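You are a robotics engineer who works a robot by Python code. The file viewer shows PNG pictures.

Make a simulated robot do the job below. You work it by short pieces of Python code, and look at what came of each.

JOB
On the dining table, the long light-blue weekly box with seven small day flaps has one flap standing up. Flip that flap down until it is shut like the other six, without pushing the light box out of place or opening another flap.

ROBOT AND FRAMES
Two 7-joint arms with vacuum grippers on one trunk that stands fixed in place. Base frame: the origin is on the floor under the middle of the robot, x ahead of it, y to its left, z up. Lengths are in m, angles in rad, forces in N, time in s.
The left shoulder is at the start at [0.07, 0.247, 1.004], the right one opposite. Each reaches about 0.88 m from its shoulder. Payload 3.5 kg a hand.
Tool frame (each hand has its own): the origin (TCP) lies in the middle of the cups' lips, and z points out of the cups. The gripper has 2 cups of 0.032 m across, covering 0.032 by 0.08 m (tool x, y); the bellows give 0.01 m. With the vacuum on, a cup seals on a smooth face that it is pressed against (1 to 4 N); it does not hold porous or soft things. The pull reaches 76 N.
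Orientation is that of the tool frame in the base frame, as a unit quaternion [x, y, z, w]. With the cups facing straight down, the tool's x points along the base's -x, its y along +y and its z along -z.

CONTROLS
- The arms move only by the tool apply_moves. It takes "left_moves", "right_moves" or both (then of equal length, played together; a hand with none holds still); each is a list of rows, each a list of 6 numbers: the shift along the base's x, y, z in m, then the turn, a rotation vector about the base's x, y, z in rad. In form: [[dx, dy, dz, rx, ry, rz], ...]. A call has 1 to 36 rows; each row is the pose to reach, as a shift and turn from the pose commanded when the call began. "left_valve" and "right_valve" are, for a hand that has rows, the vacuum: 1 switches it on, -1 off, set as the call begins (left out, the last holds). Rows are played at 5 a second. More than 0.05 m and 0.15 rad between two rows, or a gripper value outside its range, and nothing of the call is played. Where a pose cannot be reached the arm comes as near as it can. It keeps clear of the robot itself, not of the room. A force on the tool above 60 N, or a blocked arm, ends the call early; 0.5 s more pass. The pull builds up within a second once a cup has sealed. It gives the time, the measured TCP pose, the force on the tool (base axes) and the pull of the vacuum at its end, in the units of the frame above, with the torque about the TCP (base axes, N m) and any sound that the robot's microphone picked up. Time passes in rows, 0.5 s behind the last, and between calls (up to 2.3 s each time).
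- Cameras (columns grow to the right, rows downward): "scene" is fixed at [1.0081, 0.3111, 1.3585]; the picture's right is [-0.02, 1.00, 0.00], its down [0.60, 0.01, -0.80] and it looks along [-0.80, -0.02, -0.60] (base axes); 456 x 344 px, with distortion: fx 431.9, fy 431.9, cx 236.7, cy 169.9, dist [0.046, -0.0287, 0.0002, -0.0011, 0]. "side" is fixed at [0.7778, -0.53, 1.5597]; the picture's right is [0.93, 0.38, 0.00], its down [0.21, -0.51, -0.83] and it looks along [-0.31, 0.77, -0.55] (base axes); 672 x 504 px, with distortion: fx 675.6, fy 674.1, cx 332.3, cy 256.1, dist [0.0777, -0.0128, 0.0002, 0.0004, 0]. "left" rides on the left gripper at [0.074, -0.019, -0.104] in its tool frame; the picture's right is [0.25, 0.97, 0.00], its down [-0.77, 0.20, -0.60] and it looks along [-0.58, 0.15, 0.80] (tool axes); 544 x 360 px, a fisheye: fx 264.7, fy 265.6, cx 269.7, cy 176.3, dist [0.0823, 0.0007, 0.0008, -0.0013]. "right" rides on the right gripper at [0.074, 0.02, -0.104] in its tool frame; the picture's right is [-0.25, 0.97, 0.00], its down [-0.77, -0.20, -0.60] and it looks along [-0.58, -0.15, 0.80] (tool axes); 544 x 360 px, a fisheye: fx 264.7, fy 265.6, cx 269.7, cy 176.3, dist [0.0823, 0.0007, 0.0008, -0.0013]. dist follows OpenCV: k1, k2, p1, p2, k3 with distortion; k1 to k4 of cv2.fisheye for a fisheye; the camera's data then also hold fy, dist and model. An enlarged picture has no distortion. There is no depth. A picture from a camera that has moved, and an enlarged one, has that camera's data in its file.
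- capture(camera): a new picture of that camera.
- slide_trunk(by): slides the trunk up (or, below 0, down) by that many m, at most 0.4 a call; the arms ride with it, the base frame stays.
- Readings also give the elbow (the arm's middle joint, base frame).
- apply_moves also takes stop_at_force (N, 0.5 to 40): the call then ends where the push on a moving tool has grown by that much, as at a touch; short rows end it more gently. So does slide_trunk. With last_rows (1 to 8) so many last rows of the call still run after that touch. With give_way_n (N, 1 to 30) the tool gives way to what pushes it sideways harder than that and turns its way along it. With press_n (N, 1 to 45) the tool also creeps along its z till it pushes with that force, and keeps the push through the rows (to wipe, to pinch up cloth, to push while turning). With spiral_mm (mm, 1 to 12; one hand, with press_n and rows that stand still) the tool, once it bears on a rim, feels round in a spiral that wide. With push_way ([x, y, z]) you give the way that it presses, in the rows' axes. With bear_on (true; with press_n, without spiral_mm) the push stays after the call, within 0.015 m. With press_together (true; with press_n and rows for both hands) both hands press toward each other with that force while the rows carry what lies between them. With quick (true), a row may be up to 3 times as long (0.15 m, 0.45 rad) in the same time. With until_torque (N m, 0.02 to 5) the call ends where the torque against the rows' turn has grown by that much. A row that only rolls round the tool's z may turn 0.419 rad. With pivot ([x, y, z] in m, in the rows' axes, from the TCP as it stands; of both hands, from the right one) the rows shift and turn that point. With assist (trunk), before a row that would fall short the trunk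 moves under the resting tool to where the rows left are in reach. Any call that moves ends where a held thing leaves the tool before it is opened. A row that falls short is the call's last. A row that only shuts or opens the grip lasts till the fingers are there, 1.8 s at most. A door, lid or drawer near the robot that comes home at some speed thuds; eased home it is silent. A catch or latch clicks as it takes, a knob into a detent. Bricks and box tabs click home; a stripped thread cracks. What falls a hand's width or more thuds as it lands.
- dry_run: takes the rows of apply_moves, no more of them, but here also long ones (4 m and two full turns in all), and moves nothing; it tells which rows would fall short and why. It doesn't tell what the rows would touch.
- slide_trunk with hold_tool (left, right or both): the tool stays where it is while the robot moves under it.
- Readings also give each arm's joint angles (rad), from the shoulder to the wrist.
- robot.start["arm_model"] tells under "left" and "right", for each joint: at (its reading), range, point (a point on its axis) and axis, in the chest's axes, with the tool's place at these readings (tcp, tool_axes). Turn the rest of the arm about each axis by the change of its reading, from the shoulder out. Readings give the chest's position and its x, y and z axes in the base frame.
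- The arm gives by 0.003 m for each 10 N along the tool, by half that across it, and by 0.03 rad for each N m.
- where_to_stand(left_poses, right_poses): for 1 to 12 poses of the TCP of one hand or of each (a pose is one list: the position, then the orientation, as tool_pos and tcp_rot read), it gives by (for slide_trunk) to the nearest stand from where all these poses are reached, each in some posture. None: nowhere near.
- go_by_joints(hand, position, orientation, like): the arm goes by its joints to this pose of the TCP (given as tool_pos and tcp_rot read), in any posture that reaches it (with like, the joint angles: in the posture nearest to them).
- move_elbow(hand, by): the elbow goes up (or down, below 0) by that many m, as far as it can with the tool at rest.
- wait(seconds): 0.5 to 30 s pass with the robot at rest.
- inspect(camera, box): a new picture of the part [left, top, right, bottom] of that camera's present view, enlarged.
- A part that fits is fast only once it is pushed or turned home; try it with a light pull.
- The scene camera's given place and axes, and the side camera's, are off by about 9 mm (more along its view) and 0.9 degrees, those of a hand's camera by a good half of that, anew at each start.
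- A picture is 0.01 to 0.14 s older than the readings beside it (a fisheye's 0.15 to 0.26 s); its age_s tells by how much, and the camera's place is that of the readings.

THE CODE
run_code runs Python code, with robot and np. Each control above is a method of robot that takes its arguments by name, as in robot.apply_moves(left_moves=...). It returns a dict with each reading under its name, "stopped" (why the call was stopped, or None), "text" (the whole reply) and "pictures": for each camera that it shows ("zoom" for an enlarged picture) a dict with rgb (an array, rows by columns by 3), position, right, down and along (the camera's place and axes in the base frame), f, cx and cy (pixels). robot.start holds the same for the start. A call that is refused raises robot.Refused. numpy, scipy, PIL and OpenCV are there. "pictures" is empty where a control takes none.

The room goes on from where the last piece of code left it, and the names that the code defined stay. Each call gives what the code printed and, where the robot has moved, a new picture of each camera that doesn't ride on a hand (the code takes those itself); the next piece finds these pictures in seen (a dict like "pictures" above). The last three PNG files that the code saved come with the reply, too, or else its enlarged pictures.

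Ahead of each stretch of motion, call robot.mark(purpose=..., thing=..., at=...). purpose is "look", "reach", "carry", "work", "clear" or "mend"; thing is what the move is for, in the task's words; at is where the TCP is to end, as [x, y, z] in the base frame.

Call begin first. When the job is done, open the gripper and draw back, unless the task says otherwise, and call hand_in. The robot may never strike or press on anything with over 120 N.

Request:
begin()

```text
The code runs in /workdir/runs/start0.
time_s: 0.0
left_tool_pos: [0.348, 0.5328, 0.957]
left_tcp_rot: [0.001, 1.0, -0.001, -0.001]
left_contact_force: [-0.1, -0.4, 0.4]
left_torque: [-0.03, -0.01, 0.01]
left_pull: 0.1
left_joint angles: [2.641, -0.007, -1.175, 1.99, -0.705, -0.817, -0.572]
left_elbow: [0.2507, 0.2745, 1.3118]
right_tool_pos: [0.4593, 0.0113, 0.9834]
right_tcp_rot: [-0.001, 1.0, 0.0, 0.0]
right_contact_force: [0.1, -0.4, 0.3]
right_torque: [0.02, 0.0, 0.0]
right_pull: 0.0
right_joint angles: [2.726, -0.115, 0.731, 1.717, 0.365, -1.007, 0.407]
right_elbow: [0.2318, -0.1875, 1.3167]
trunk travel left (down, up): [-0.5, 0.34]
chest position: [-0.001, -0.0, 1.0041]
chest axes: [[1.0, -0.0004, -0.0001], [0.0004, 1.0, -0.0002], [0.0001, 0.0002, 1.0]]
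at 0 s; pictures: scene, side
```

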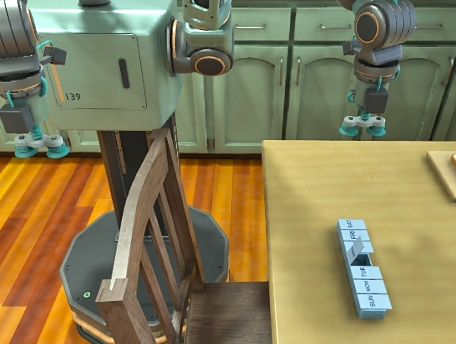

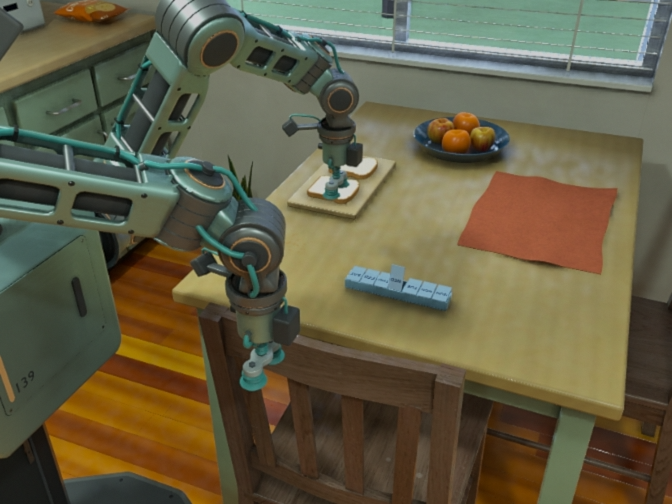

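```python
from PIL import Image
import cv2
print(robot.start.keys())
print(robot.start['arm_model'])
for k,v in robot.start['pictures'].items():
    print(k,{a:b for a,b in v.items() if a!='rgb'})
z1=robot.inspect(camera='scene',box=[310,205,420,330])
z2=robot.inspect(camera='side',box=[335,240,465,330])
for z in (z1,z2):
    print(z['text']); print({a:b for a,b in z['pictures']['zoom'].items() if a!='rgb'}, z['pictures']['zoom']['rgb'].shape)
```

```text
dict_keys(['stopped', 'text', 'time_s', 'left_tool_pos', 'left_tcp_rot', 'left_contact_force', 'left_torque', 'left_pull', 'left_joint angles', 'left_elbow', 'right_tool_pos', 'right_tcp_rot', 'right_contact_force', 'right_torque', 'right_pull', 'right_joint angles', 'right_elbow', 'trunk travel left (down, up)', 'chest position', 'chest axes', 'pictures', 'arm_model'])
{'left': {'at': [2.64086, -0.00681, -1.17548, 1.99055, -0.70511, -0.81629, -0.57212], 'range': [[-1.15192, 2.96706], [-0.40143, 2.56563], [-2.56563, 2.56563], [0.03491, 2.51327], [-1.46608, 1.46608], [-2.00713, 2.00713], [-3.00197, 3.00197]], 'point': [[0.0699, 0.174, 0.0001], [0.0699, 0.2466, 0.0001], [0.1213, 0.2458, 0.0941], [0.2519, 0.2728, 0.3079], [0.2995, 0.5008, 0.1971], [0.347, 0.5314, 0.1439], [0.347, 0.5315, 0.0889]], 'axis': [[0.0, -1.0, -0.0002], [-0.8773, -0.0001, 0.4799], [-0.4799, 0.0069, -0.8773], [-0.8084, 0.3851, 0.4452], [0.5772, 0.3698, 0.7281], [0.5406, -0.8413, -0.0013], [0.0013, -0.0007, 1.0]], 'slides': [False, False, False, False, False, False, False], 'tcp': [0.3468, 0.5316, -0.0461], 'tool_axes': [[-1.0, 0.001, 0.0013], [0.001, 1.0, 0.0007], [-0.0013, 0.0007, -1.0]]}, 'right': {'at': [2.72655, -0.11537, 0.73147, 1.71793, 0.3653, -1.00636, 0.40596], 'range': [[-1.15192, 2.96706], [-0.40143, 2.56563], [-2.56563, 2.56563], [0.03491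, 2.51327], [-1.46608, 1.46608], [-2.00713, 2.00713], [-3.00197, 3.00197]], 'point': [[0.0699, -0.1744, 0.0001], [0.0699, -0.2469, 0.0], [0.1128, -0.2346, 0.0975], [0.2332, -0.1852, 0.3133], [0.398, -0.0149, 0.2116], [0.4584, 0.011, 0.1701], [0.4584, 0.011, 0.1151]], 'axis': [[0.0, -1.0, -0.0002], [0.9151, 0.0001, -0.4032], [0.4005, 0.1149, 0.9091], [-0.6458, 0.7392, 0.1911], [-0.4915, -0.211, -0.8449], [0.3945, -0.9189, -0.0001], [0.0001, 0.0001, -1.0]], 'slides': [False, False, False, False, False, False, False], 'tcp': [0.4584, 0.0111, -0.0199], 'tool_axes': [[-1.0, 0.0004, -0.0001], [0.0004, 1.0, 0.0001], [0.0001, 0.0001, -1.0]]}}
scene {'position': array([1.0081, 0.3111, 1.3585]), 'right': array([-0.0247,  0.9997,  0.    ]), 'down': array([ 0.5975,  0.0147, -0.8017]), 'along': array([-0.8015, -0.0198, -0.5977]), 'f': 431.9, 'cx': 236.7, 'cy': 169.9, 'fy': 431.9, 'dist': array([ 0.046 , -0.0287,  0.0002, -0.0011,  0.    ]), 'model': 'radial', 'age_s': 0.1}
right {'position': array([0.3852, 0.03  , 1.0876]), 'right': array([ 2.556e-01,  9.668e-01, -4.000e-04]), 'down': array([ 0.7697, -0.2032,  0.6052]), 'along': array([ 0.585 , -0.155 , -0.7961]), 'f': 264.7, 'cx': 269.7, 'cy': 176.3, 'fy': 265.6, 'dist': array([ 0.0823,  0.0007,  0.0008, -0.0013]), 'model': 'fisheye', 'age_s': 0.187}
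left {'position': array([0.2728, 0.513 , 1.0622]), 'right': array([-2.500e-01,  9.682e-01, -4.000e-04]), 'down': array([0.7722, 0.1996, 0.6033]), 'along': array([ 0.5843,  0.1506, -0.7975]), 'f': 264.7, 'cx': 269.7, 'cy': 176.3, 'fy': 265.6, 'dist': array([ 0.0823,  0.0007,  0.0008, -0.0013]), 'model': 'fisheye', 'age_s': 0.159}
side {'position': array([ 0.7778, -0.53  ,  1.5597]), 'right': array([0.9265, 0.3764, 0.    ]), 'down': array([ 0.2081, -0.5122, -0.8332]), 'along': array([-0.3136,  0.772 , -0.5529]), 'f': 675.6, 'cx': 332.3, 'cy': 256.1, 'fy': 674.1, 'dist': array([ 0.0777, -0.0128,  0.0002,  0.0004,  0.    ]), 'model': 'radial', 'age_s': 0.096}
2.79 times; it has an f, cx and cy of its own
{'position': array([1.0081, 0.3111, 1.3585]), 'right': array([-0.0247,  0.9997,  0.    ]), 'down': array([ 0.5975,  0.0147, -0.8017]), 'along': array([-0.8015, -0.0198, -0.5977]), 'f': 1206.0, 'cx': -128.3, 'cy': -97.5, 'age_s': 0.1} (347, 456, 3)
5.19 times; it has an f, cx and cy of its own
{'position': array([ 0.7778, -0.53  ,  1.5597]), 'right': array([0.9265, 0.3764, 0.    ]), 'down': array([ 0.2081, -0.5122, -0.8332]), 'along': array([-0.3136,  0.772 , -0.5529]), 'f': 3504.0, 'cx': -13.9, 'cy': 102.6, 'age_s': 0.096} (506, 672, 3)
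at 0 s; pictures: 002_zoom.png, 003_zoom.png
```

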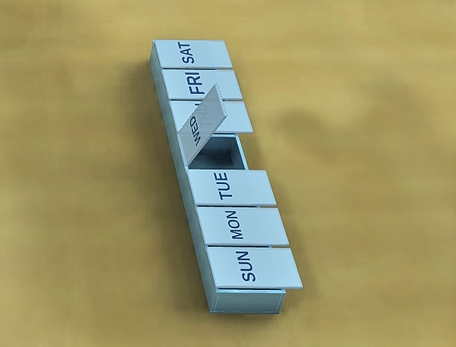

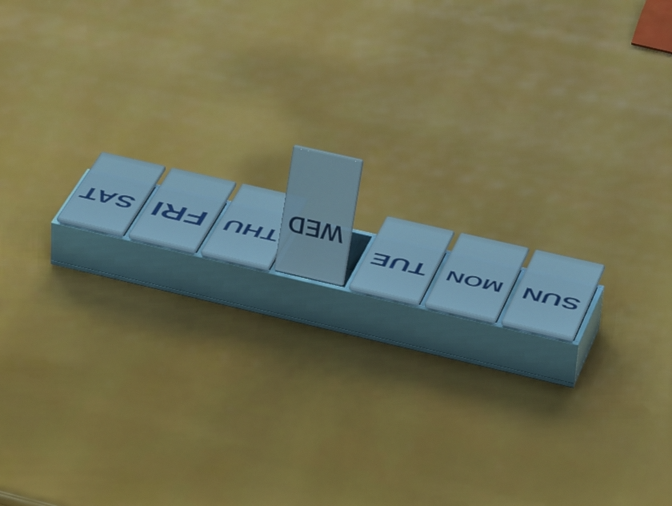

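```python
Z1=z1['pictures']['zoom']; Z2=z2['pictures']['zoom']
cl=robot.capture(camera='left')['pictures']['left']
Image.fromarray(cl['rgb']).resize((1088,720),Image.LANCZOS).save('l.png')
a=robot.inspect(camera='scene',box=[330,212,406,326])['pictures']['zoom']
print(a['rgb'].shape,a['f'],a['cx'],a['cy'])
Image.fromarray(Z1['rgb']).resize((456*3,347*3),Image.BICUBIC).save('a.png')
Image.fromarray(Z2['rgb']).resize((672*2,506*2),Image.BICUBIC).save('b.png')
```

```text
(347, 456, 3) 1323.4 -172.1 -128.3
at 0 s; pictures: l.png, a.png, b.png
```

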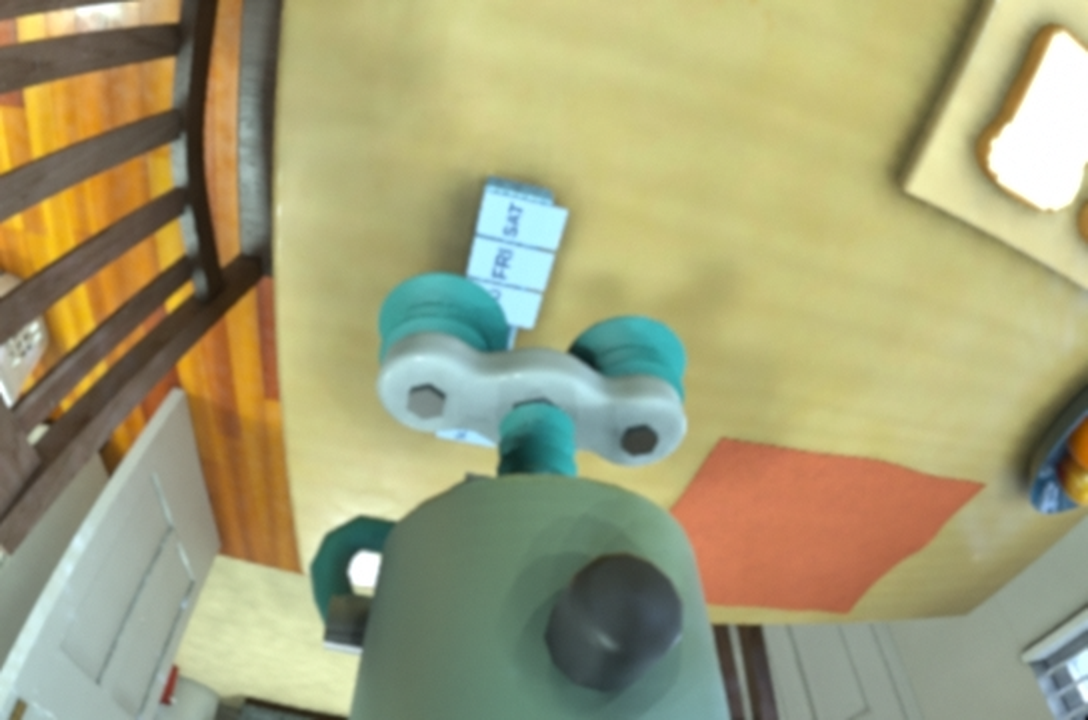

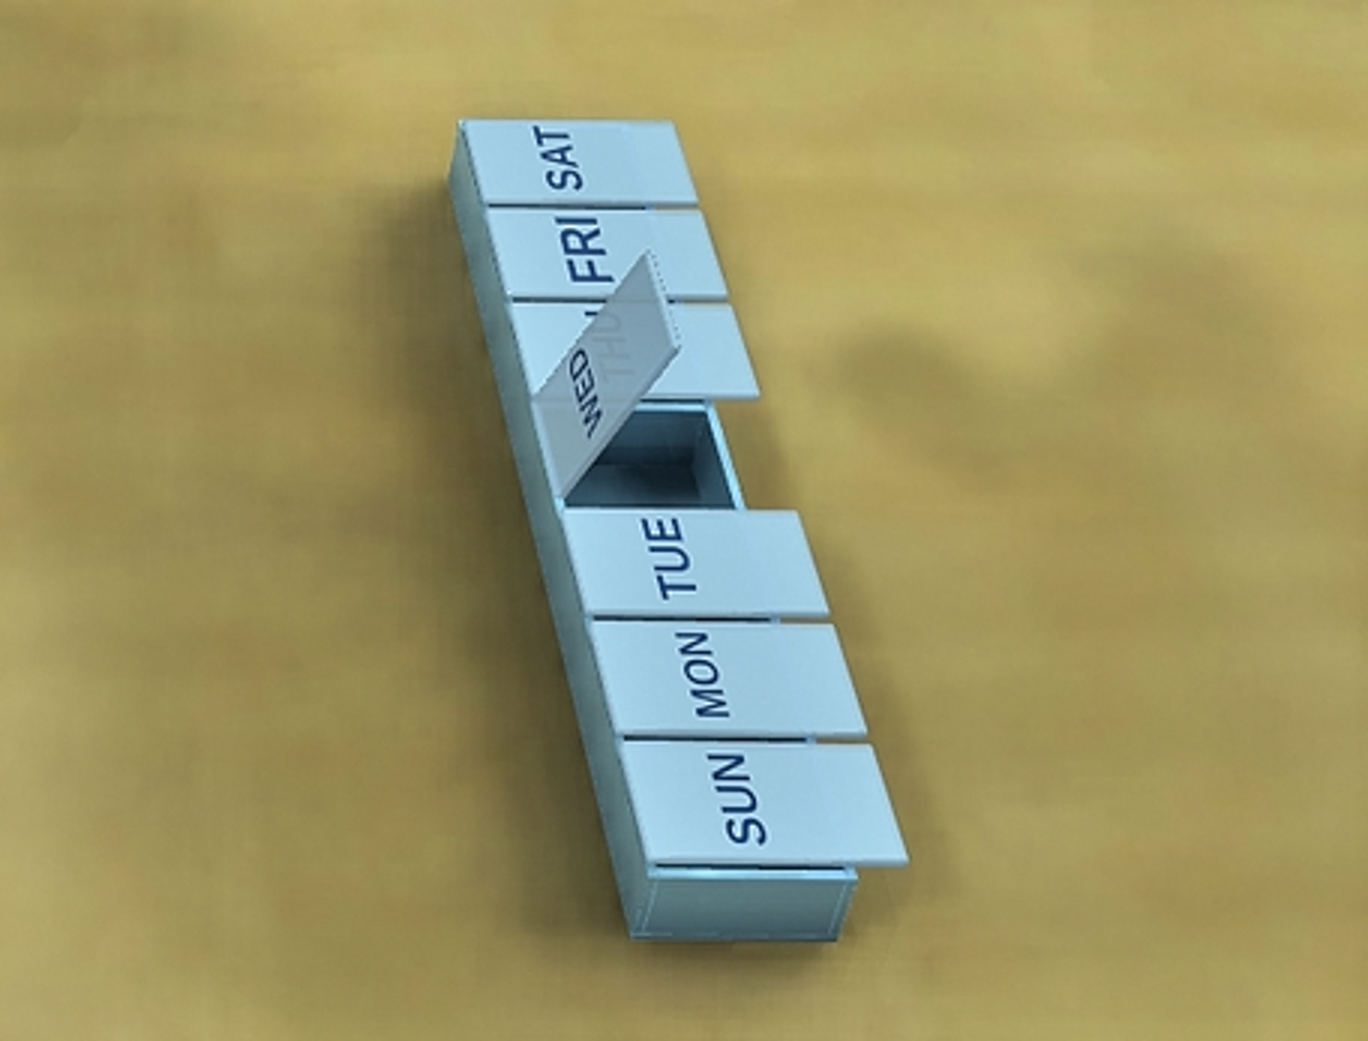

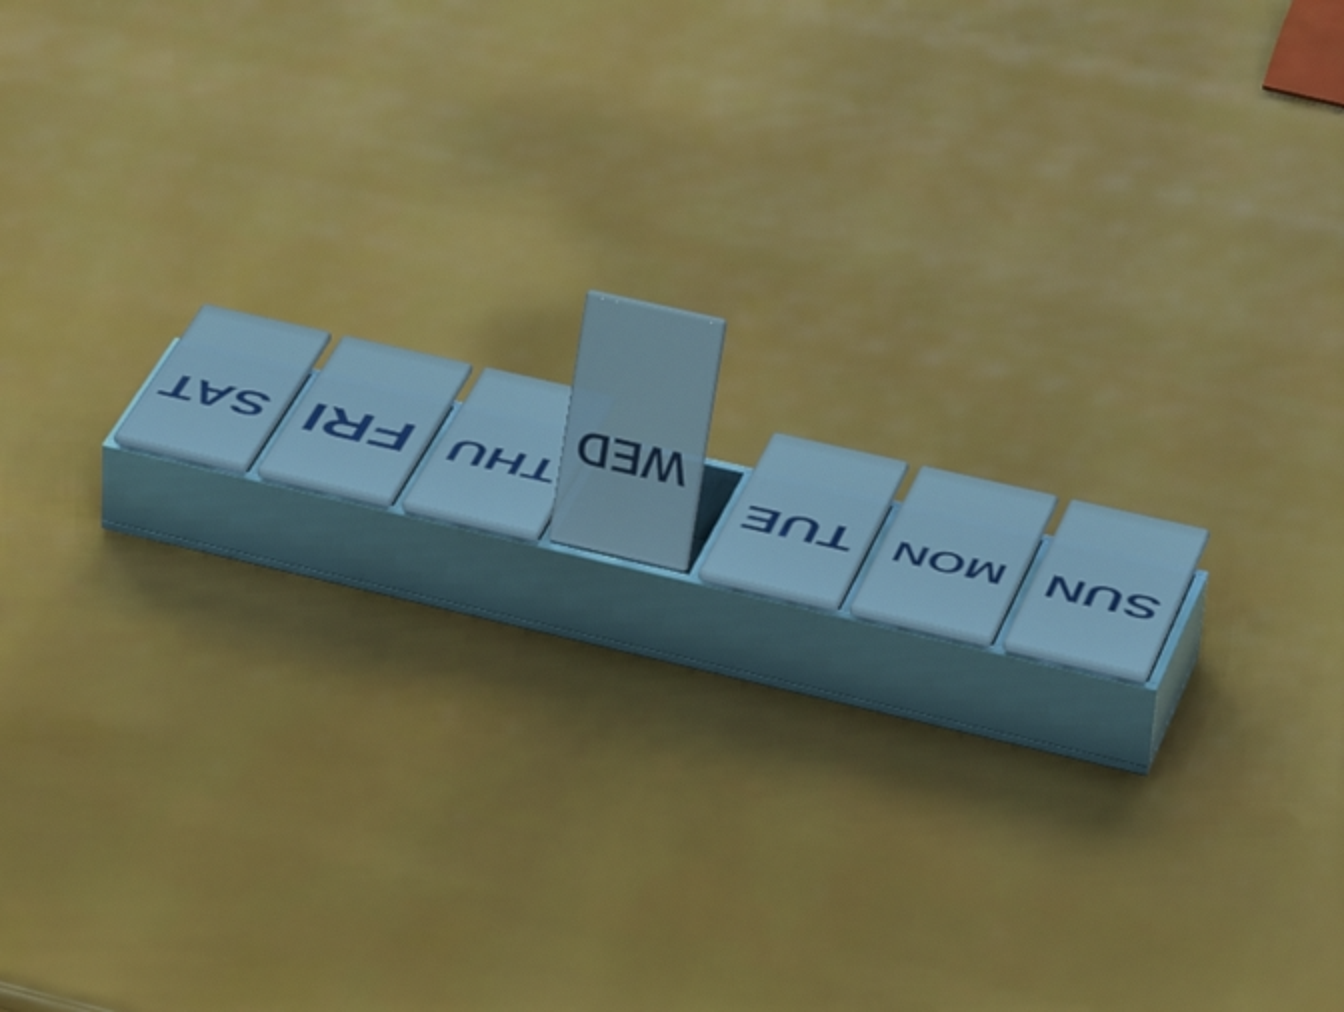

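```python
def ray(c,u,v,s=1):
    u=(u+.5)/s-.5; v=(v+.5)/s-.5
    if c.get('model')=='fisheye':
        K=np.array([[c['f'],0,c['cx']],[0,c['fy'],c['cy']],[0,0,1]])
        x,y=cv2.fisheye.undistortPoints(np.array([[[u,v]]],float),K,np.array(c['dist']))[0,0]
    elif c.get('model')=='radial':
        K=np.array([[c['f'],0,c['cx']],[0,c['fy'],c['cy']],[0,0,1]])
        x,y=cv2.undistortPoints(np.array([[[u,v]]],float),K,np.array(c['dist']))[0,0]
    else:
        x,y=(u-c['cx'])/c['f'],(v-c['cy'])/c['f']
    d=np.array(c['along'])+x*np.array(c['right'])+y*np.array(c['down'])
    return np.array(c['position']),d/np.linalg.norm(d)
def tri(rs):
    A=np.zeros((3,3));b=np.zeros(3)
    for o,d in rs:
        M=np.eye(3)-np.outer(d,d);A+=M;b+=M@o
    p=np.linalg.solve(A,b)
    return p,[round(float(np.linalg.norm(np.cross(p-o,d))),4) for o,d in rs]
pts={'wedtip_-x':((650,252),(589,291)),'wedtip_+x':((680,346),(725,319)),
'wedh_-x':((532,402),(552,541)),'wedh_+x':((560,497),(689,570)),
'sat_tip_-x':((673,121),(206,305)),'sat_h_-x':((465,121),(114,440)),
'sat_tip+x':((697,203),(331,333)),
'fri_tip+x':((728,297),(471,365)),
'tue_tip_-x':((799,511),(777,433)),'tue_tip+x':((830,613),(907,462)),
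'sun_tip+x':((908,862),(1208,529)),'sun_h+x':((648,861),(1146,680)),
'bot_+x-y':((631,939),(1147,773)),'top_+x+y':((858,874),(1208,573))}
P={}
for k,(p,q) in pts.items():
    P[k],e=tri([ray(Z1,*p,3),ray(Z2,*q,2)])
    print(k,P[k].round(4),e)
for k,uv in {'sat_tip_-x':(568,209),'sat_h_-x':(486,185),'sat_tip+x':(558,251),'fri_tip+x':(546,291)}.items():
    r=ray(cl,*uv,2)
    print(k,tri([r,ray(Z1,*pts[k][0],3)]),tri([r,ray(Z2,*pts[k][1],2)]),tri([r,ray(Z1,*pts[k][0],3),ray(Z2,*pts[k][1],2)]))
zl=robot.inspect(camera='left',box=[200,75,320,195])['pictures']['zoom']
zs=robot.inspect(camera='scene',box=[325,85,405,150])['pictures']['zoom']
zd=robot.inspect(camera='side',box=[275,110,395,215])['pictures']['zoom']
```

```text
wedtip_-x [0.479  0.5084 0.8287] [0.0009, 0.0009]
wedtip_+x [0.505  0.5089 0.8288] [0.0009, 0.0009]
wedh_-x [0.4794 0.491  0.7836] [0.0013, 0.0013]
wedh_+x [0.5057 0.492  0.7838] [0.0015, 0.0015]
sat_tip_-x [0.3926 0.5386 0.7844] [0.0011, 0.0011]
sat_h_-x [0.3916 0.4915 0.7826] [0.0009, 0.0009]
sat_tip+x [0.4187 0.5386 0.7842] [0.0008, 0.0008]
fri_tip+x [0.4472 0.5393 0.7837] [0.0009, 0.0009]
tue_tip_-x [0.5083 0.5401 0.784 ] [0.0014, 0.0014]
tue_tip+x [0.534  0.5403 0.7837] [0.0012, 0.0012]
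sun_tip+x [0.5921 0.5406 0.7838] [0.0013, 0.0013]
sun_h+x [0.5924 0.4926 0.7825] [0.0015, 0.0015]
bot_+x-y [0.5946 0.4926 0.7616] [0.0014, 0.0014]
top_+x+y [0.5942 0.531  0.7815] [0.0021, 0.0021]
sat_tip_-x (array([0.37836183, 0.55076534, 0.7729154 ]), [0.0066, 0.0066]) (array([0.38386302, 0.55937065, 0.76684048]), [0.0019, 0.0019]) (array([0.38232492, 0.55139579, 0.77304266]), [0.0064, 0.0083, 0.0058])
sat_h_-x (array([0.37708701, 0.50231703, 0.76933924]), [0.0062, 0.0062]) (array([0.3823685 , 0.50971707, 0.76589589]), [0.0028, 0.0028]) (array([0.38118784, 0.50311129, 0.77066132]), [0.006, 0.0082, 0.006])
sat_tip+x (array([0.40551597, 0.55147837, 0.77299964]), [0.0075, 0.0075]) (array([0.41105607, 0.56042529, 0.76688402]), [0.0008, 0.0008]) (array([0.40914761, 0.55204042, 0.7728486 ]), [0.0071, 0.009, 0.0052])
fri_tip+x (array([0.43452934, 0.55197127, 0.7724899 ]), [0.0072, 0.0072]) (array([0.44050477, 0.56055046, 0.76677019]), [0.0007, 0.0007]) (array([0.4382388 , 0.55252442, 0.7723235 ]), [0.0069, 0.0087, 0.0051])
at 0 s; pictures: 006_zoom.png, 007_zoom.png, 008_zoom.png
```

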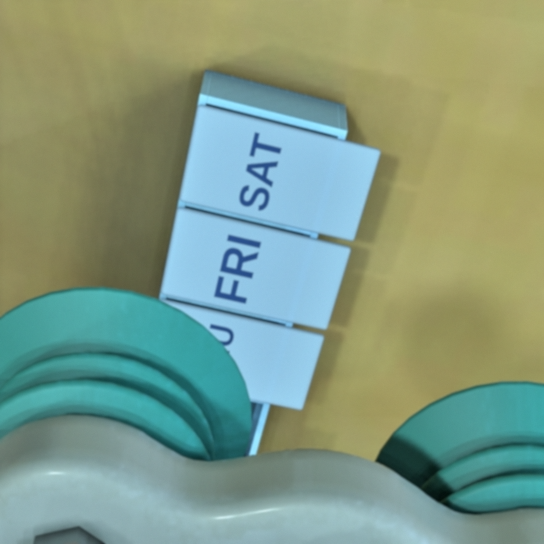

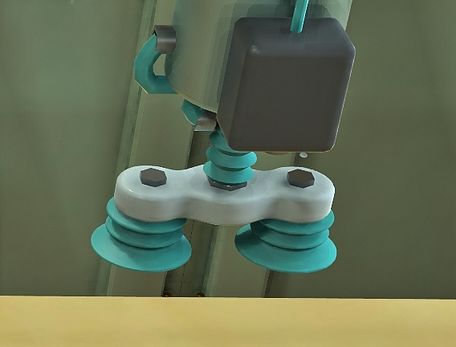

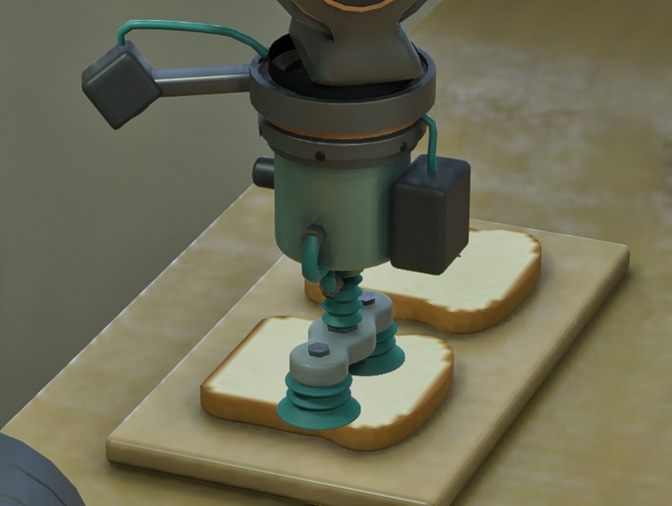

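```python
zs2=robot.inspect(camera='scene',box=[0,110,80,175])['pictures']['zoom']
zd2=robot.inspect(camera='side',box=[205,320,320,405])['pictures']['zoom']
def proj(c,p):
    d=np.atleast_2d(p)-np.array(c['position'])
    X=np.c_[d@np.array(c['right']),d@np.array(c['down']),d@np.array(c['along'])]
    if c.get('model')=='fisheye':
        K=np.array([[c['f'],0,c['cx']],[0,c['fy'],c['cy']],[0,0,1]])
        return cv2.fisheye.projectPoints(X[None],np.zeros(3),np.zeros(3),K,np.array(c['dist']))[0][0]
    if c.get('model')=='radial':
        K=np.array([[c['f'],0,c['cx']],[0,c['fy'],c['cy']],[0,0,1]])
        return cv2.projectPoints(X,np.zeros(3),np.zeros(3),K,np.array(c['dist']))[0][:,0]
    return np.c_[X[:,0]/X[:,2]*c['f']+c['cx'],X[:,1]/X[:,2]*c['f']+c['cy']]
from scipy.spatial.transform import Rotation as R
def cups(pos,q,r=.016,n=60):
    t=np.linspace(0,2*np.pi,n);out=[]
    for s in(-1,1):
        out.append(R.from_quat(q).apply(np.c_[r*np.cos(t),s*.024+r*np.sin(t),0*t])+pos)
    return out
def overlay(c,curves,s=2,col=(255,0,0)):
    im=np.array(Image.fromarray(c['rgb']).resize((c['rgb'].shape[1]*s,c['rgb'].shape[0]*s),Image.BICUBIC))
    for cv in curves:
        uv=(proj(c,cv)+.5)*s-.5
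        cv2.polylines(im,[np.round(uv*16).astype(np.int32)],False,col,1,cv2.LINE_AA,4)
    return im
S=robot.start
LC=cups(np.array(S['left_tool_pos']),S['left_tcp_rot']);RC=cups(np.array(S['right_tool_pos']),S['right_tcp_rot'])
Image.fromarray(np.vstack([overlay(zs,LC),overlay(zs2,RC)])).save('a.png')
Image.fromarray(np.vstack([overlay(zd,LC)[400:],overlay(zd2,RC)])).save('b.png')
Image.fromarray(overlay(cl,LC,3)[350:800,450:1150]).save('l.png')
```

```text
at 0 s; pictures: a.png, b.png, l.png
```

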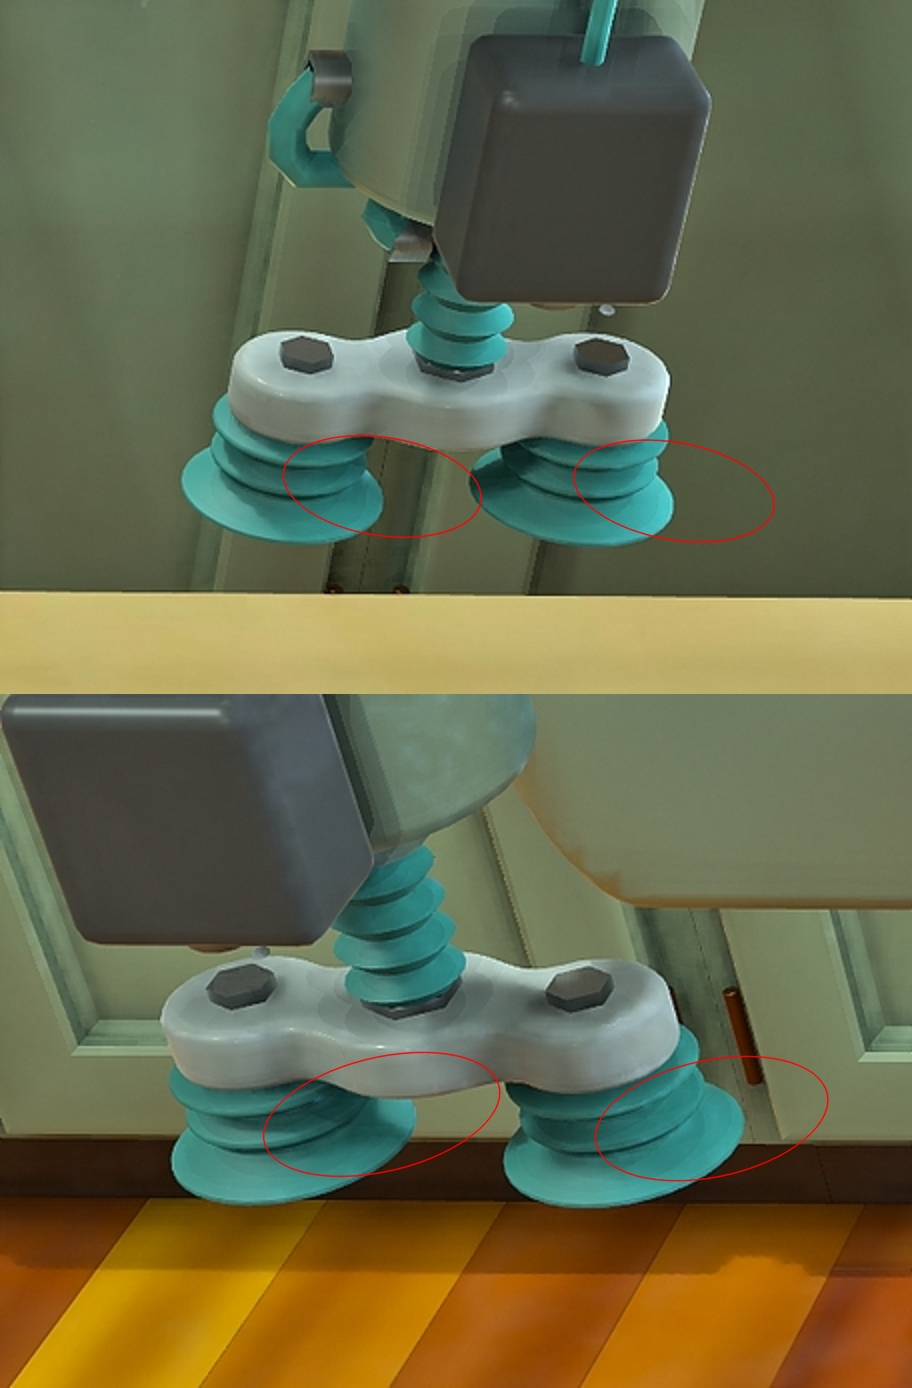

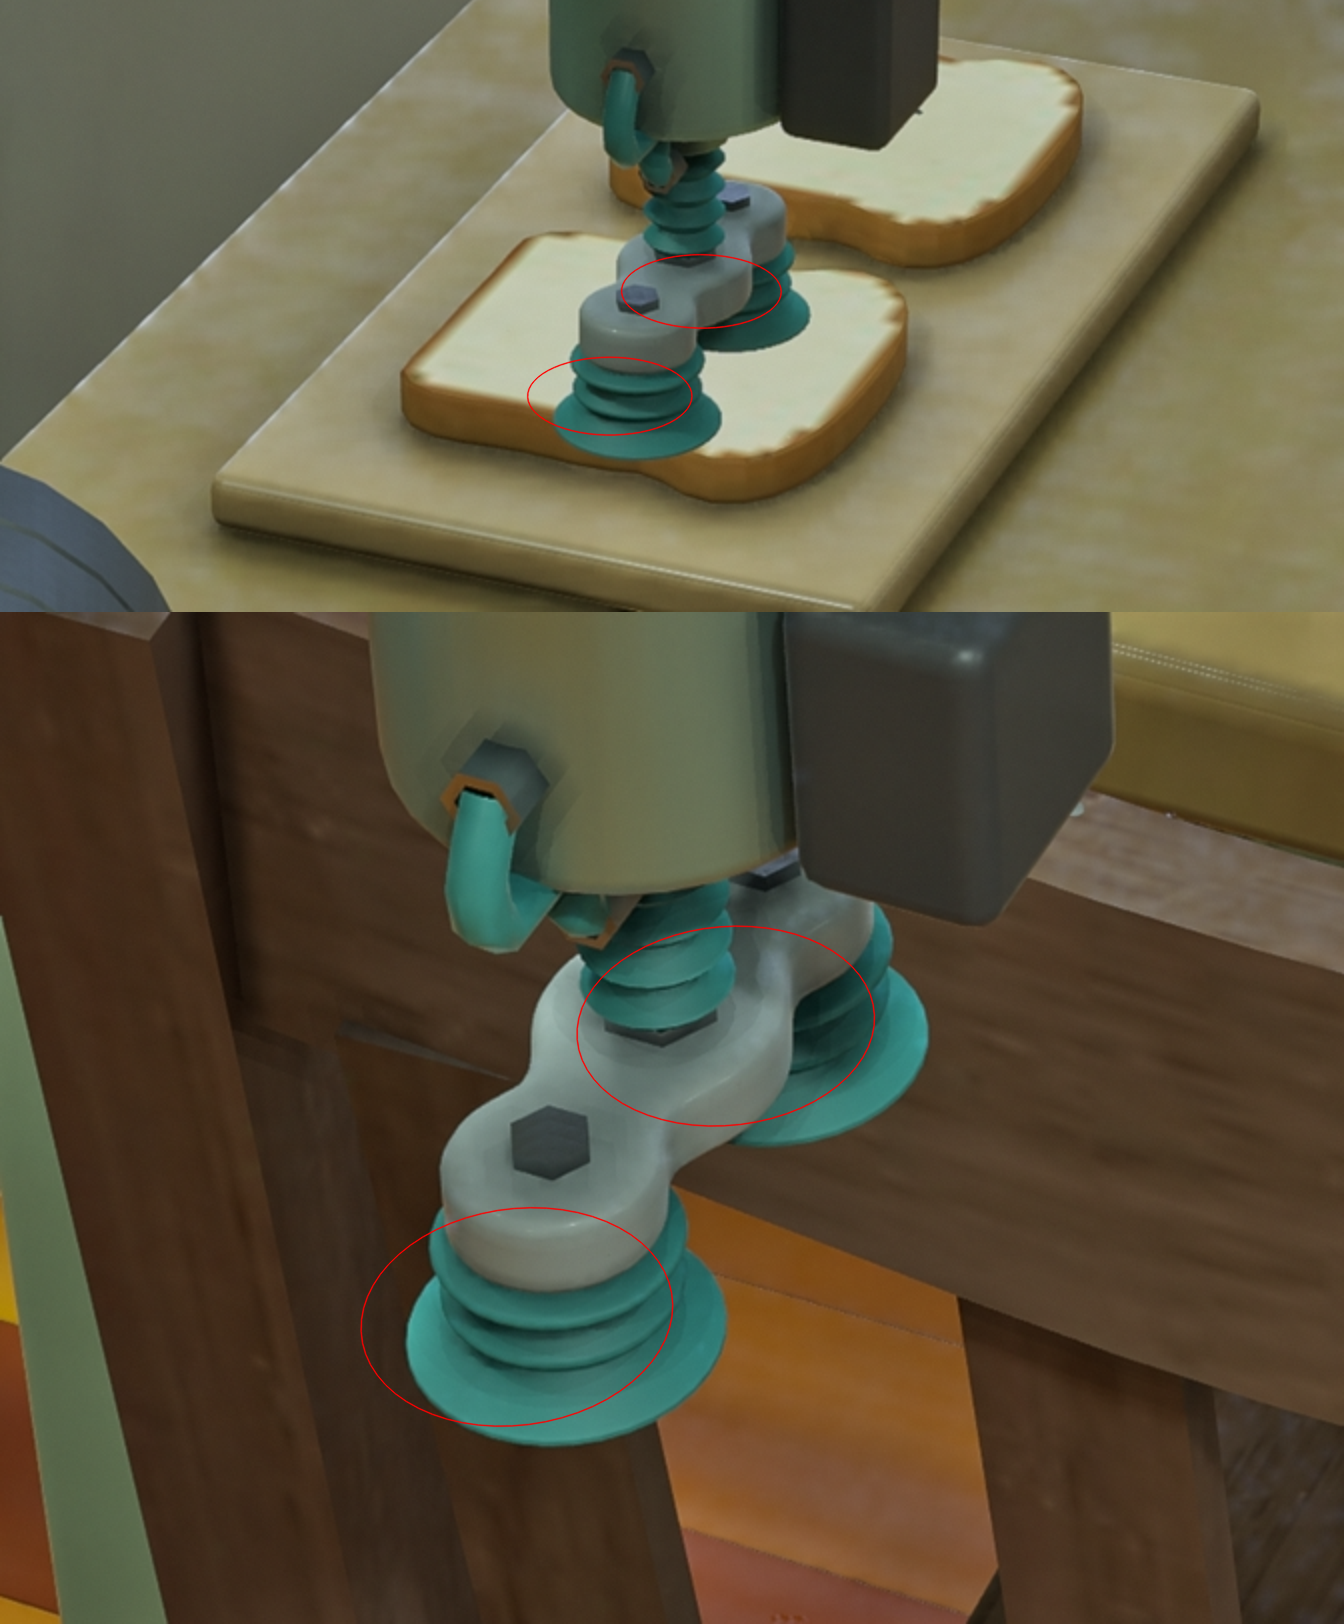

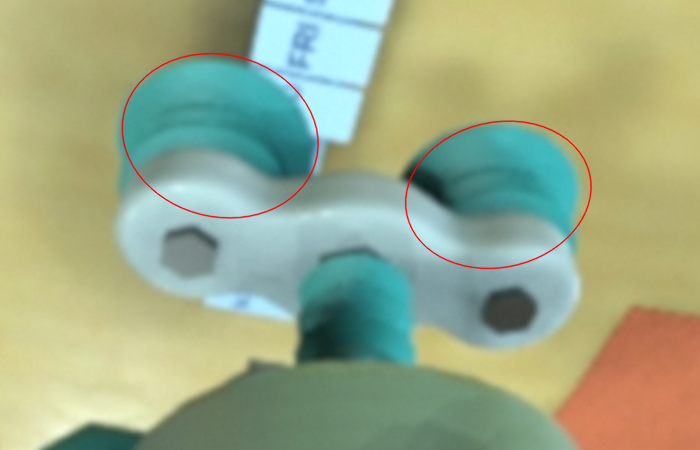

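```python
from scipy.optimize import least_squares
def adj(c,x):
    c=dict(c);Rr=R.from_rotvec(x[3:6])
    c['position']=np.array(c['position'])+x[:3]
    for k in('right','down','along'):c[k]=Rr.apply(np.array(c[k],float))
    return c
def cc(pos,q): return [R.from_quat(q).apply([0,s*.024,0])+np.array(pos) for s in(-1,1)]
Lc=cc(S['left_tool_pos'],S['left_tcp_rot']);Rc=cc(S['right_tool_pos'],S['right_tcp_rot'])
known=[]  # cam idx, pic, point, uv, sigma(px)
def addk(i,c,p,sh,s,sig_m):
    uv=proj(c,p)[0]+np.array(sh)/s
    known.append((i,c,p,uv,sig_m*c['f']/np.linalg.norm(p-c['position'])))
addk(0,zs,Lc[0],(-100,5),2,.0007);addk(0,zs,Lc[1],(-102,3),2,.0007)
addk(0,zs2,Rc[0],(-89,25),2,.001);addk(0,zs2,Rc[1],(-89,25),2,.001)
addk(1,zd,Lc[0],(27.5,23),2,.0007);addk(1,zd,Lc[1],(27,22),2,.0007)
addk(1,zd2,Rc[0],(49,17),2,.001);addk(1,zd2,Rc[1],(50,17),2,.001)
addk(2,cl,Lc[0],(-3,3),3,.0006);addk(2,cl,Lc[1],(-6,3),3,.0006)
obs=[]
dn=lambda uv,s:(np.array(uv)+.5)/s-.5
for k,(p,q) in pts.items():
    obs.append((0,Z1,k,dn(p,3),1.0));obs.append((1,Z2,k,dn(q,2),1.5))
for k,uv in {'sat_tip_-x':(380,151),'sat_h_-x':(199,104),'sat_tip+x':(355,239),'fri_tip+x':(328,329)}.items():
    obs.append((2,zl,k,np.array(uv,float),2.))
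names=list(pts)
flat=['sat_tip_-x','sat_tip+x','fri_tip+x','tue_tip_-x','tue_tip+x','sun_tip+x']
def res(x):
    cam=x[:18].reshape(3,6);Q=dict(zip(names,x[18:].reshape(-1,3)));r=[]
    for i,(a,b) in enumerate([(.006,.009),(.006,.009),(.003,.005)]):
        r+=list(cam[i,:3]/a)+list(cam[i,3:]/b)
    for i,c,p,uv,s in known:r+=list((proj(adj(c,cam[i]),p)[0]-uv)/s)
    for i,c,k,uv,s in obs:r+=list((proj(adj(c,cam[i]),Q[k])[0]-uv)/s)
    zz=np.array([Q[k][2] for k in flat]);r+=list((zz-zz.mean())/.0004)
    return np.array(r)
x0=np.r_[np.zeros(18),np.array([P[k] for k in names]).ravel()]
sol=least_squares(res,x0,x_scale=.01)
cam=sol.x[:18].reshape(3,6);Q=dict(zip(names,sol.x[18:].reshape(-1,3)))
sd=np.sqrt(np.diag(np.linalg.inv(sol.jac.T@sol.jac)))
print(cam.round(4),sol.cost);print(sol.fun.round(1))
for j,k in enumerate(names):print(k,Q[k].round(4),sd[18+3*j:21+3*j].round(4))
```

```text
[[ 0.0023  0.0084  0.0038 -0.0008  0.     -0.0102]
 [-0.0038 -0.0038 -0.0011  0.0048  0.0015  0.0006]
 [-0.0011  0.0003  0.0008  0.0023  0.0022 -0.0001]] 6.361270888251965
[ 0.4  1.4  0.6 -0.1  0.  -1.1 -0.6 -0.6 -0.2  0.5  0.2  0.1 -0.4  0.1
  0.3  0.5  0.4 -0.   0.5 -0.2  0.3 -0.1  0.   0.2  0.  -0.2 -0.1 -0.1
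 -0.2  0.4  0.   0.1 -0.3  0.2 -0.2  0.2 -0.1 -0.1  0.  -0.1  0.   0.1
  0.1 -0.2  0.1  0.1 -0.2  0.5 -0.2 -0.4 -0.2  0.6 -0.3 -0.5 -0.4  0.5
 -0.2  0.1 -0.6  0.2  0.5 -0.4  0.3 -0.3 -0.2  0.2  0.  -0.5  0.3  0.1
 -0.   0.2 -0.1 -0.1  0.1 -0.3  0.2  0.2  0.3 -0.6  0.3  0.7  0.  -0.
  0.   0.   0.1 -0.4  0.2  0.3 -0.3  0.7 -0.4 -0.6  0.4  0.   0.2 -0.3
 -0.2  0.2 -0.1 -0.1  0.3 -0.1 -0.1  0.  -0.   0. ]
wedtip_-x [0.4682 0.5276 0.8184] [0.0009 0.001  0.0011]
wedtip_+x [0.4949 0.528  0.8185] [0.0009 0.001  0.0011]
wedh_-x [0.4689 0.5096 0.7726] [0.0009 0.001  0.0012]
wedh_+x [0.4958 0.5104 0.7728] [0.0009 0.001  0.0012]
sat_tip_-x [0.3798 0.5594 0.7726] [0.0008 0.0008 0.0009]
sat_h_-x [0.3795 0.5104 0.7719] [0.0008 0.0008 0.001 ]
sat_tip+x [0.4063 0.5596 0.7725] [0.0008 0.0008 0.0009]
fri_tip+x [0.4359 0.5597 0.7725] [0.0008 0.0008 0.0009]
tue_tip_-x [0.4984 0.5601 0.7725] [0.0008 0.001  0.001 ]
tue_tip+x [0.5248 0.56   0.7725] [0.0008 0.001  0.001 ]
sun_tip+x [0.5842 0.5599 0.7725] [0.0008 0.0011 0.001 ]
sun_h+x [0.5845 0.5102 0.7718] [0.0009 0.0012 0.0013]
bot_+x-y [0.5869 0.5101 0.7506] [0.001  0.0012 0.0014]
top_+x+y [0.5864 0.5499 0.7705] [0.001  0.0012 0.0014]
at 0 s; pictures: none, as the robot has not moved
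```

```python
XW=0.4820; HY,HZ=0.5100,0.7718
tilt=np.radians(-10)
R0=R.from_quat(S['left_tcp_rot']); Rd=R.from_quat([0,1,0,0]); Rw=R.from_rotvec([tilt,0,0])*Rd
rim_t=np.array([0,.040,0])
def tcp_for(rim): return np.array(rim)-Rw.apply(rim_t)
p0=np.array(S['left_tool_pos'])
pre=tcp_for([XW,0.514,0.819])
print(pre)
c1=p0+np.array([.06,-.035,-.03]); c2=pre+np.array([-.01,-.012,.04])
rv=(Rw*R0.inv()).as_rotvec()
N=10;rows=[]
for i in range(1,N+1):
    t=i/N;s=t*t*(3-2*t)
    p=(1-s)**3*p0+3*s*(1-s)**2*c1+3*s*s*(1-s)*c2+s**3*pre
    rows.append(list(p-p0)+list(rv*s))
print(np.round(rows,4))
print(robot.dry_run(left_moves=rows+[list(tcp_for([XW,.545,.768])-p0)+list(rv)])['text'])
```

```text
[0.482      0.47460769 0.82594593]
[[ 5.000e-03 -2.900e-03 -2.600e-03 -4.800e-03 -1.000e-04  1.000e-04]
 [ 1.880e-02 -1.090e-02 -1.030e-02 -1.790e-02 -2.000e-04  2.000e-04]
 [ 3.890e-02 -2.220e-02 -2.330e-02 -3.730e-02 -4.000e-04  5.000e-04]
 [ 6.230e-02 -3.500e-02 -4.100e-02 -6.070e-02 -6.000e-04  8.000e-04]
 [ 8.570e-02 -4.670e-02 -6.180e-02 -8.630e-02 -9.000e-04  1.100e-03]
 [ 1.059e-01 -5.540e-02 -8.330e-02 -1.118e-01 -1.200e-03  1.400e-03]
 [ 1.205e-01 -5.980e-02 -1.027e-01 -1.353e-01 -1.400e-03  1.700e-03]
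 [ 1.292e-01 -6.050e-02 -1.179e-01 -1.546e-01 -1.600e-03  1.900e-03]
 [ 1.330e-01 -5.910e-02 -1.276e-01 -1.677e-01 -1.800e-03  2.100e-03]
 [ 1.340e-01 -5.820e-02 -1.311e-01 -1.725e-01 -1.800e-03  2.200e-03]]
every row is in reach
at 0 s; pictures: scene, side
```

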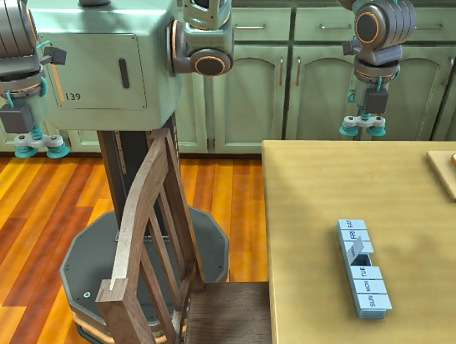

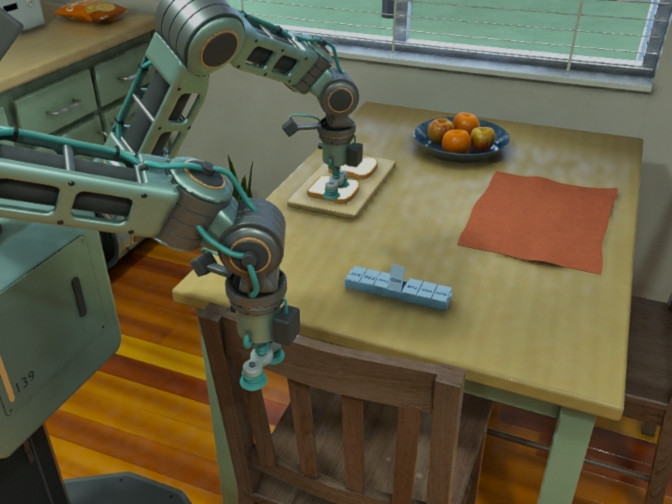

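```python
robot.mark(purpose='reach',thing='raised flap of the weekly box',at=[float(v) for v in pre])
r=robot.apply_moves(left_moves=[[float(v) for v in w] for w in rows])
print(r['text'])
cmd=pre.copy()
def look(r):
    A=robot.inspect(camera='scene',box=[300,205,420,330])['pictures']['zoom']
    B=robot.inspect(camera='side',box=[335,240,465,330])['pictures']['zoom']
    C=robot.inspect(camera='left',box=[210,90,410,260])['pictures']['zoom']
    cv=cups(np.array(r['left_tool_pos']),r['left_tcp_rot'])
    cv.append(np.array([Q[k] for k in['wedh_-x','wedtip_-x','wedtip_+x','wedh_+x']]))
    cv.append(np.array([Q[k] for k in['sat_h_-x','sat_tip_-x','sun_tip+x','sun_h+x','sat_h_-x']]))
    Image.fromarray(overlay(adj(A,cam[0]),cv,3)).save('a.png')
    Image.fromarray(overlay(adj(B,cam[1]),cv,2)).save('b.png')
    Image.fromarray(overlay(adj(C,cam[2]),cv,2)).save('l.png')
    return A,B,C
A1,B1,C1=look(r)
```

```text
time_s: 2.5
left_tool_pos: [0.4808, 0.4724, 0.8257]
left_tcp_rot: [0.001, 0.996, -0.085, 0.001]
left_contact_force: [-0.2, -0.2, -0.5]
left_torque: [0.02, 0.0, 0.02]
left_pull: 0.0
left_joint angles: [2.367, 0.178, -0.757, 1.74, -0.705, -0.684, -0.244]
left_elbow: [0.3279, 0.3315, 1.2396]
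right_tool_pos: [0.4595, 0.0113, 0.9833]
right_tcp_rot: [0.0, 1.0, 0.0, 0.0]
right_contact_force: [0.0, 0.4, 0.5]
right_torque: [0.04, 0.02, 0.01]
right_pull: 0.2
right_joint angles: [2.726, -0.115, 0.731, 1.717, 0.365, -1.007, 0.407]
right_elbow: [0.2318, -0.1875, 1.3167]
left joints allow a turn about the tool's z of: [2.967, -3.84]
trunk travel left (down, up): [-0.5, 0.34]
chest position: [-0.001, -0.0001, 1.0041]
chest axes: [[1.0, 0.0, -0.0001], [0.0, 1.0, 0.0], [0.0001, 0.0, 1.0]]
at 2 s; pictures: scene, side, a.png, b.png, l.png
```

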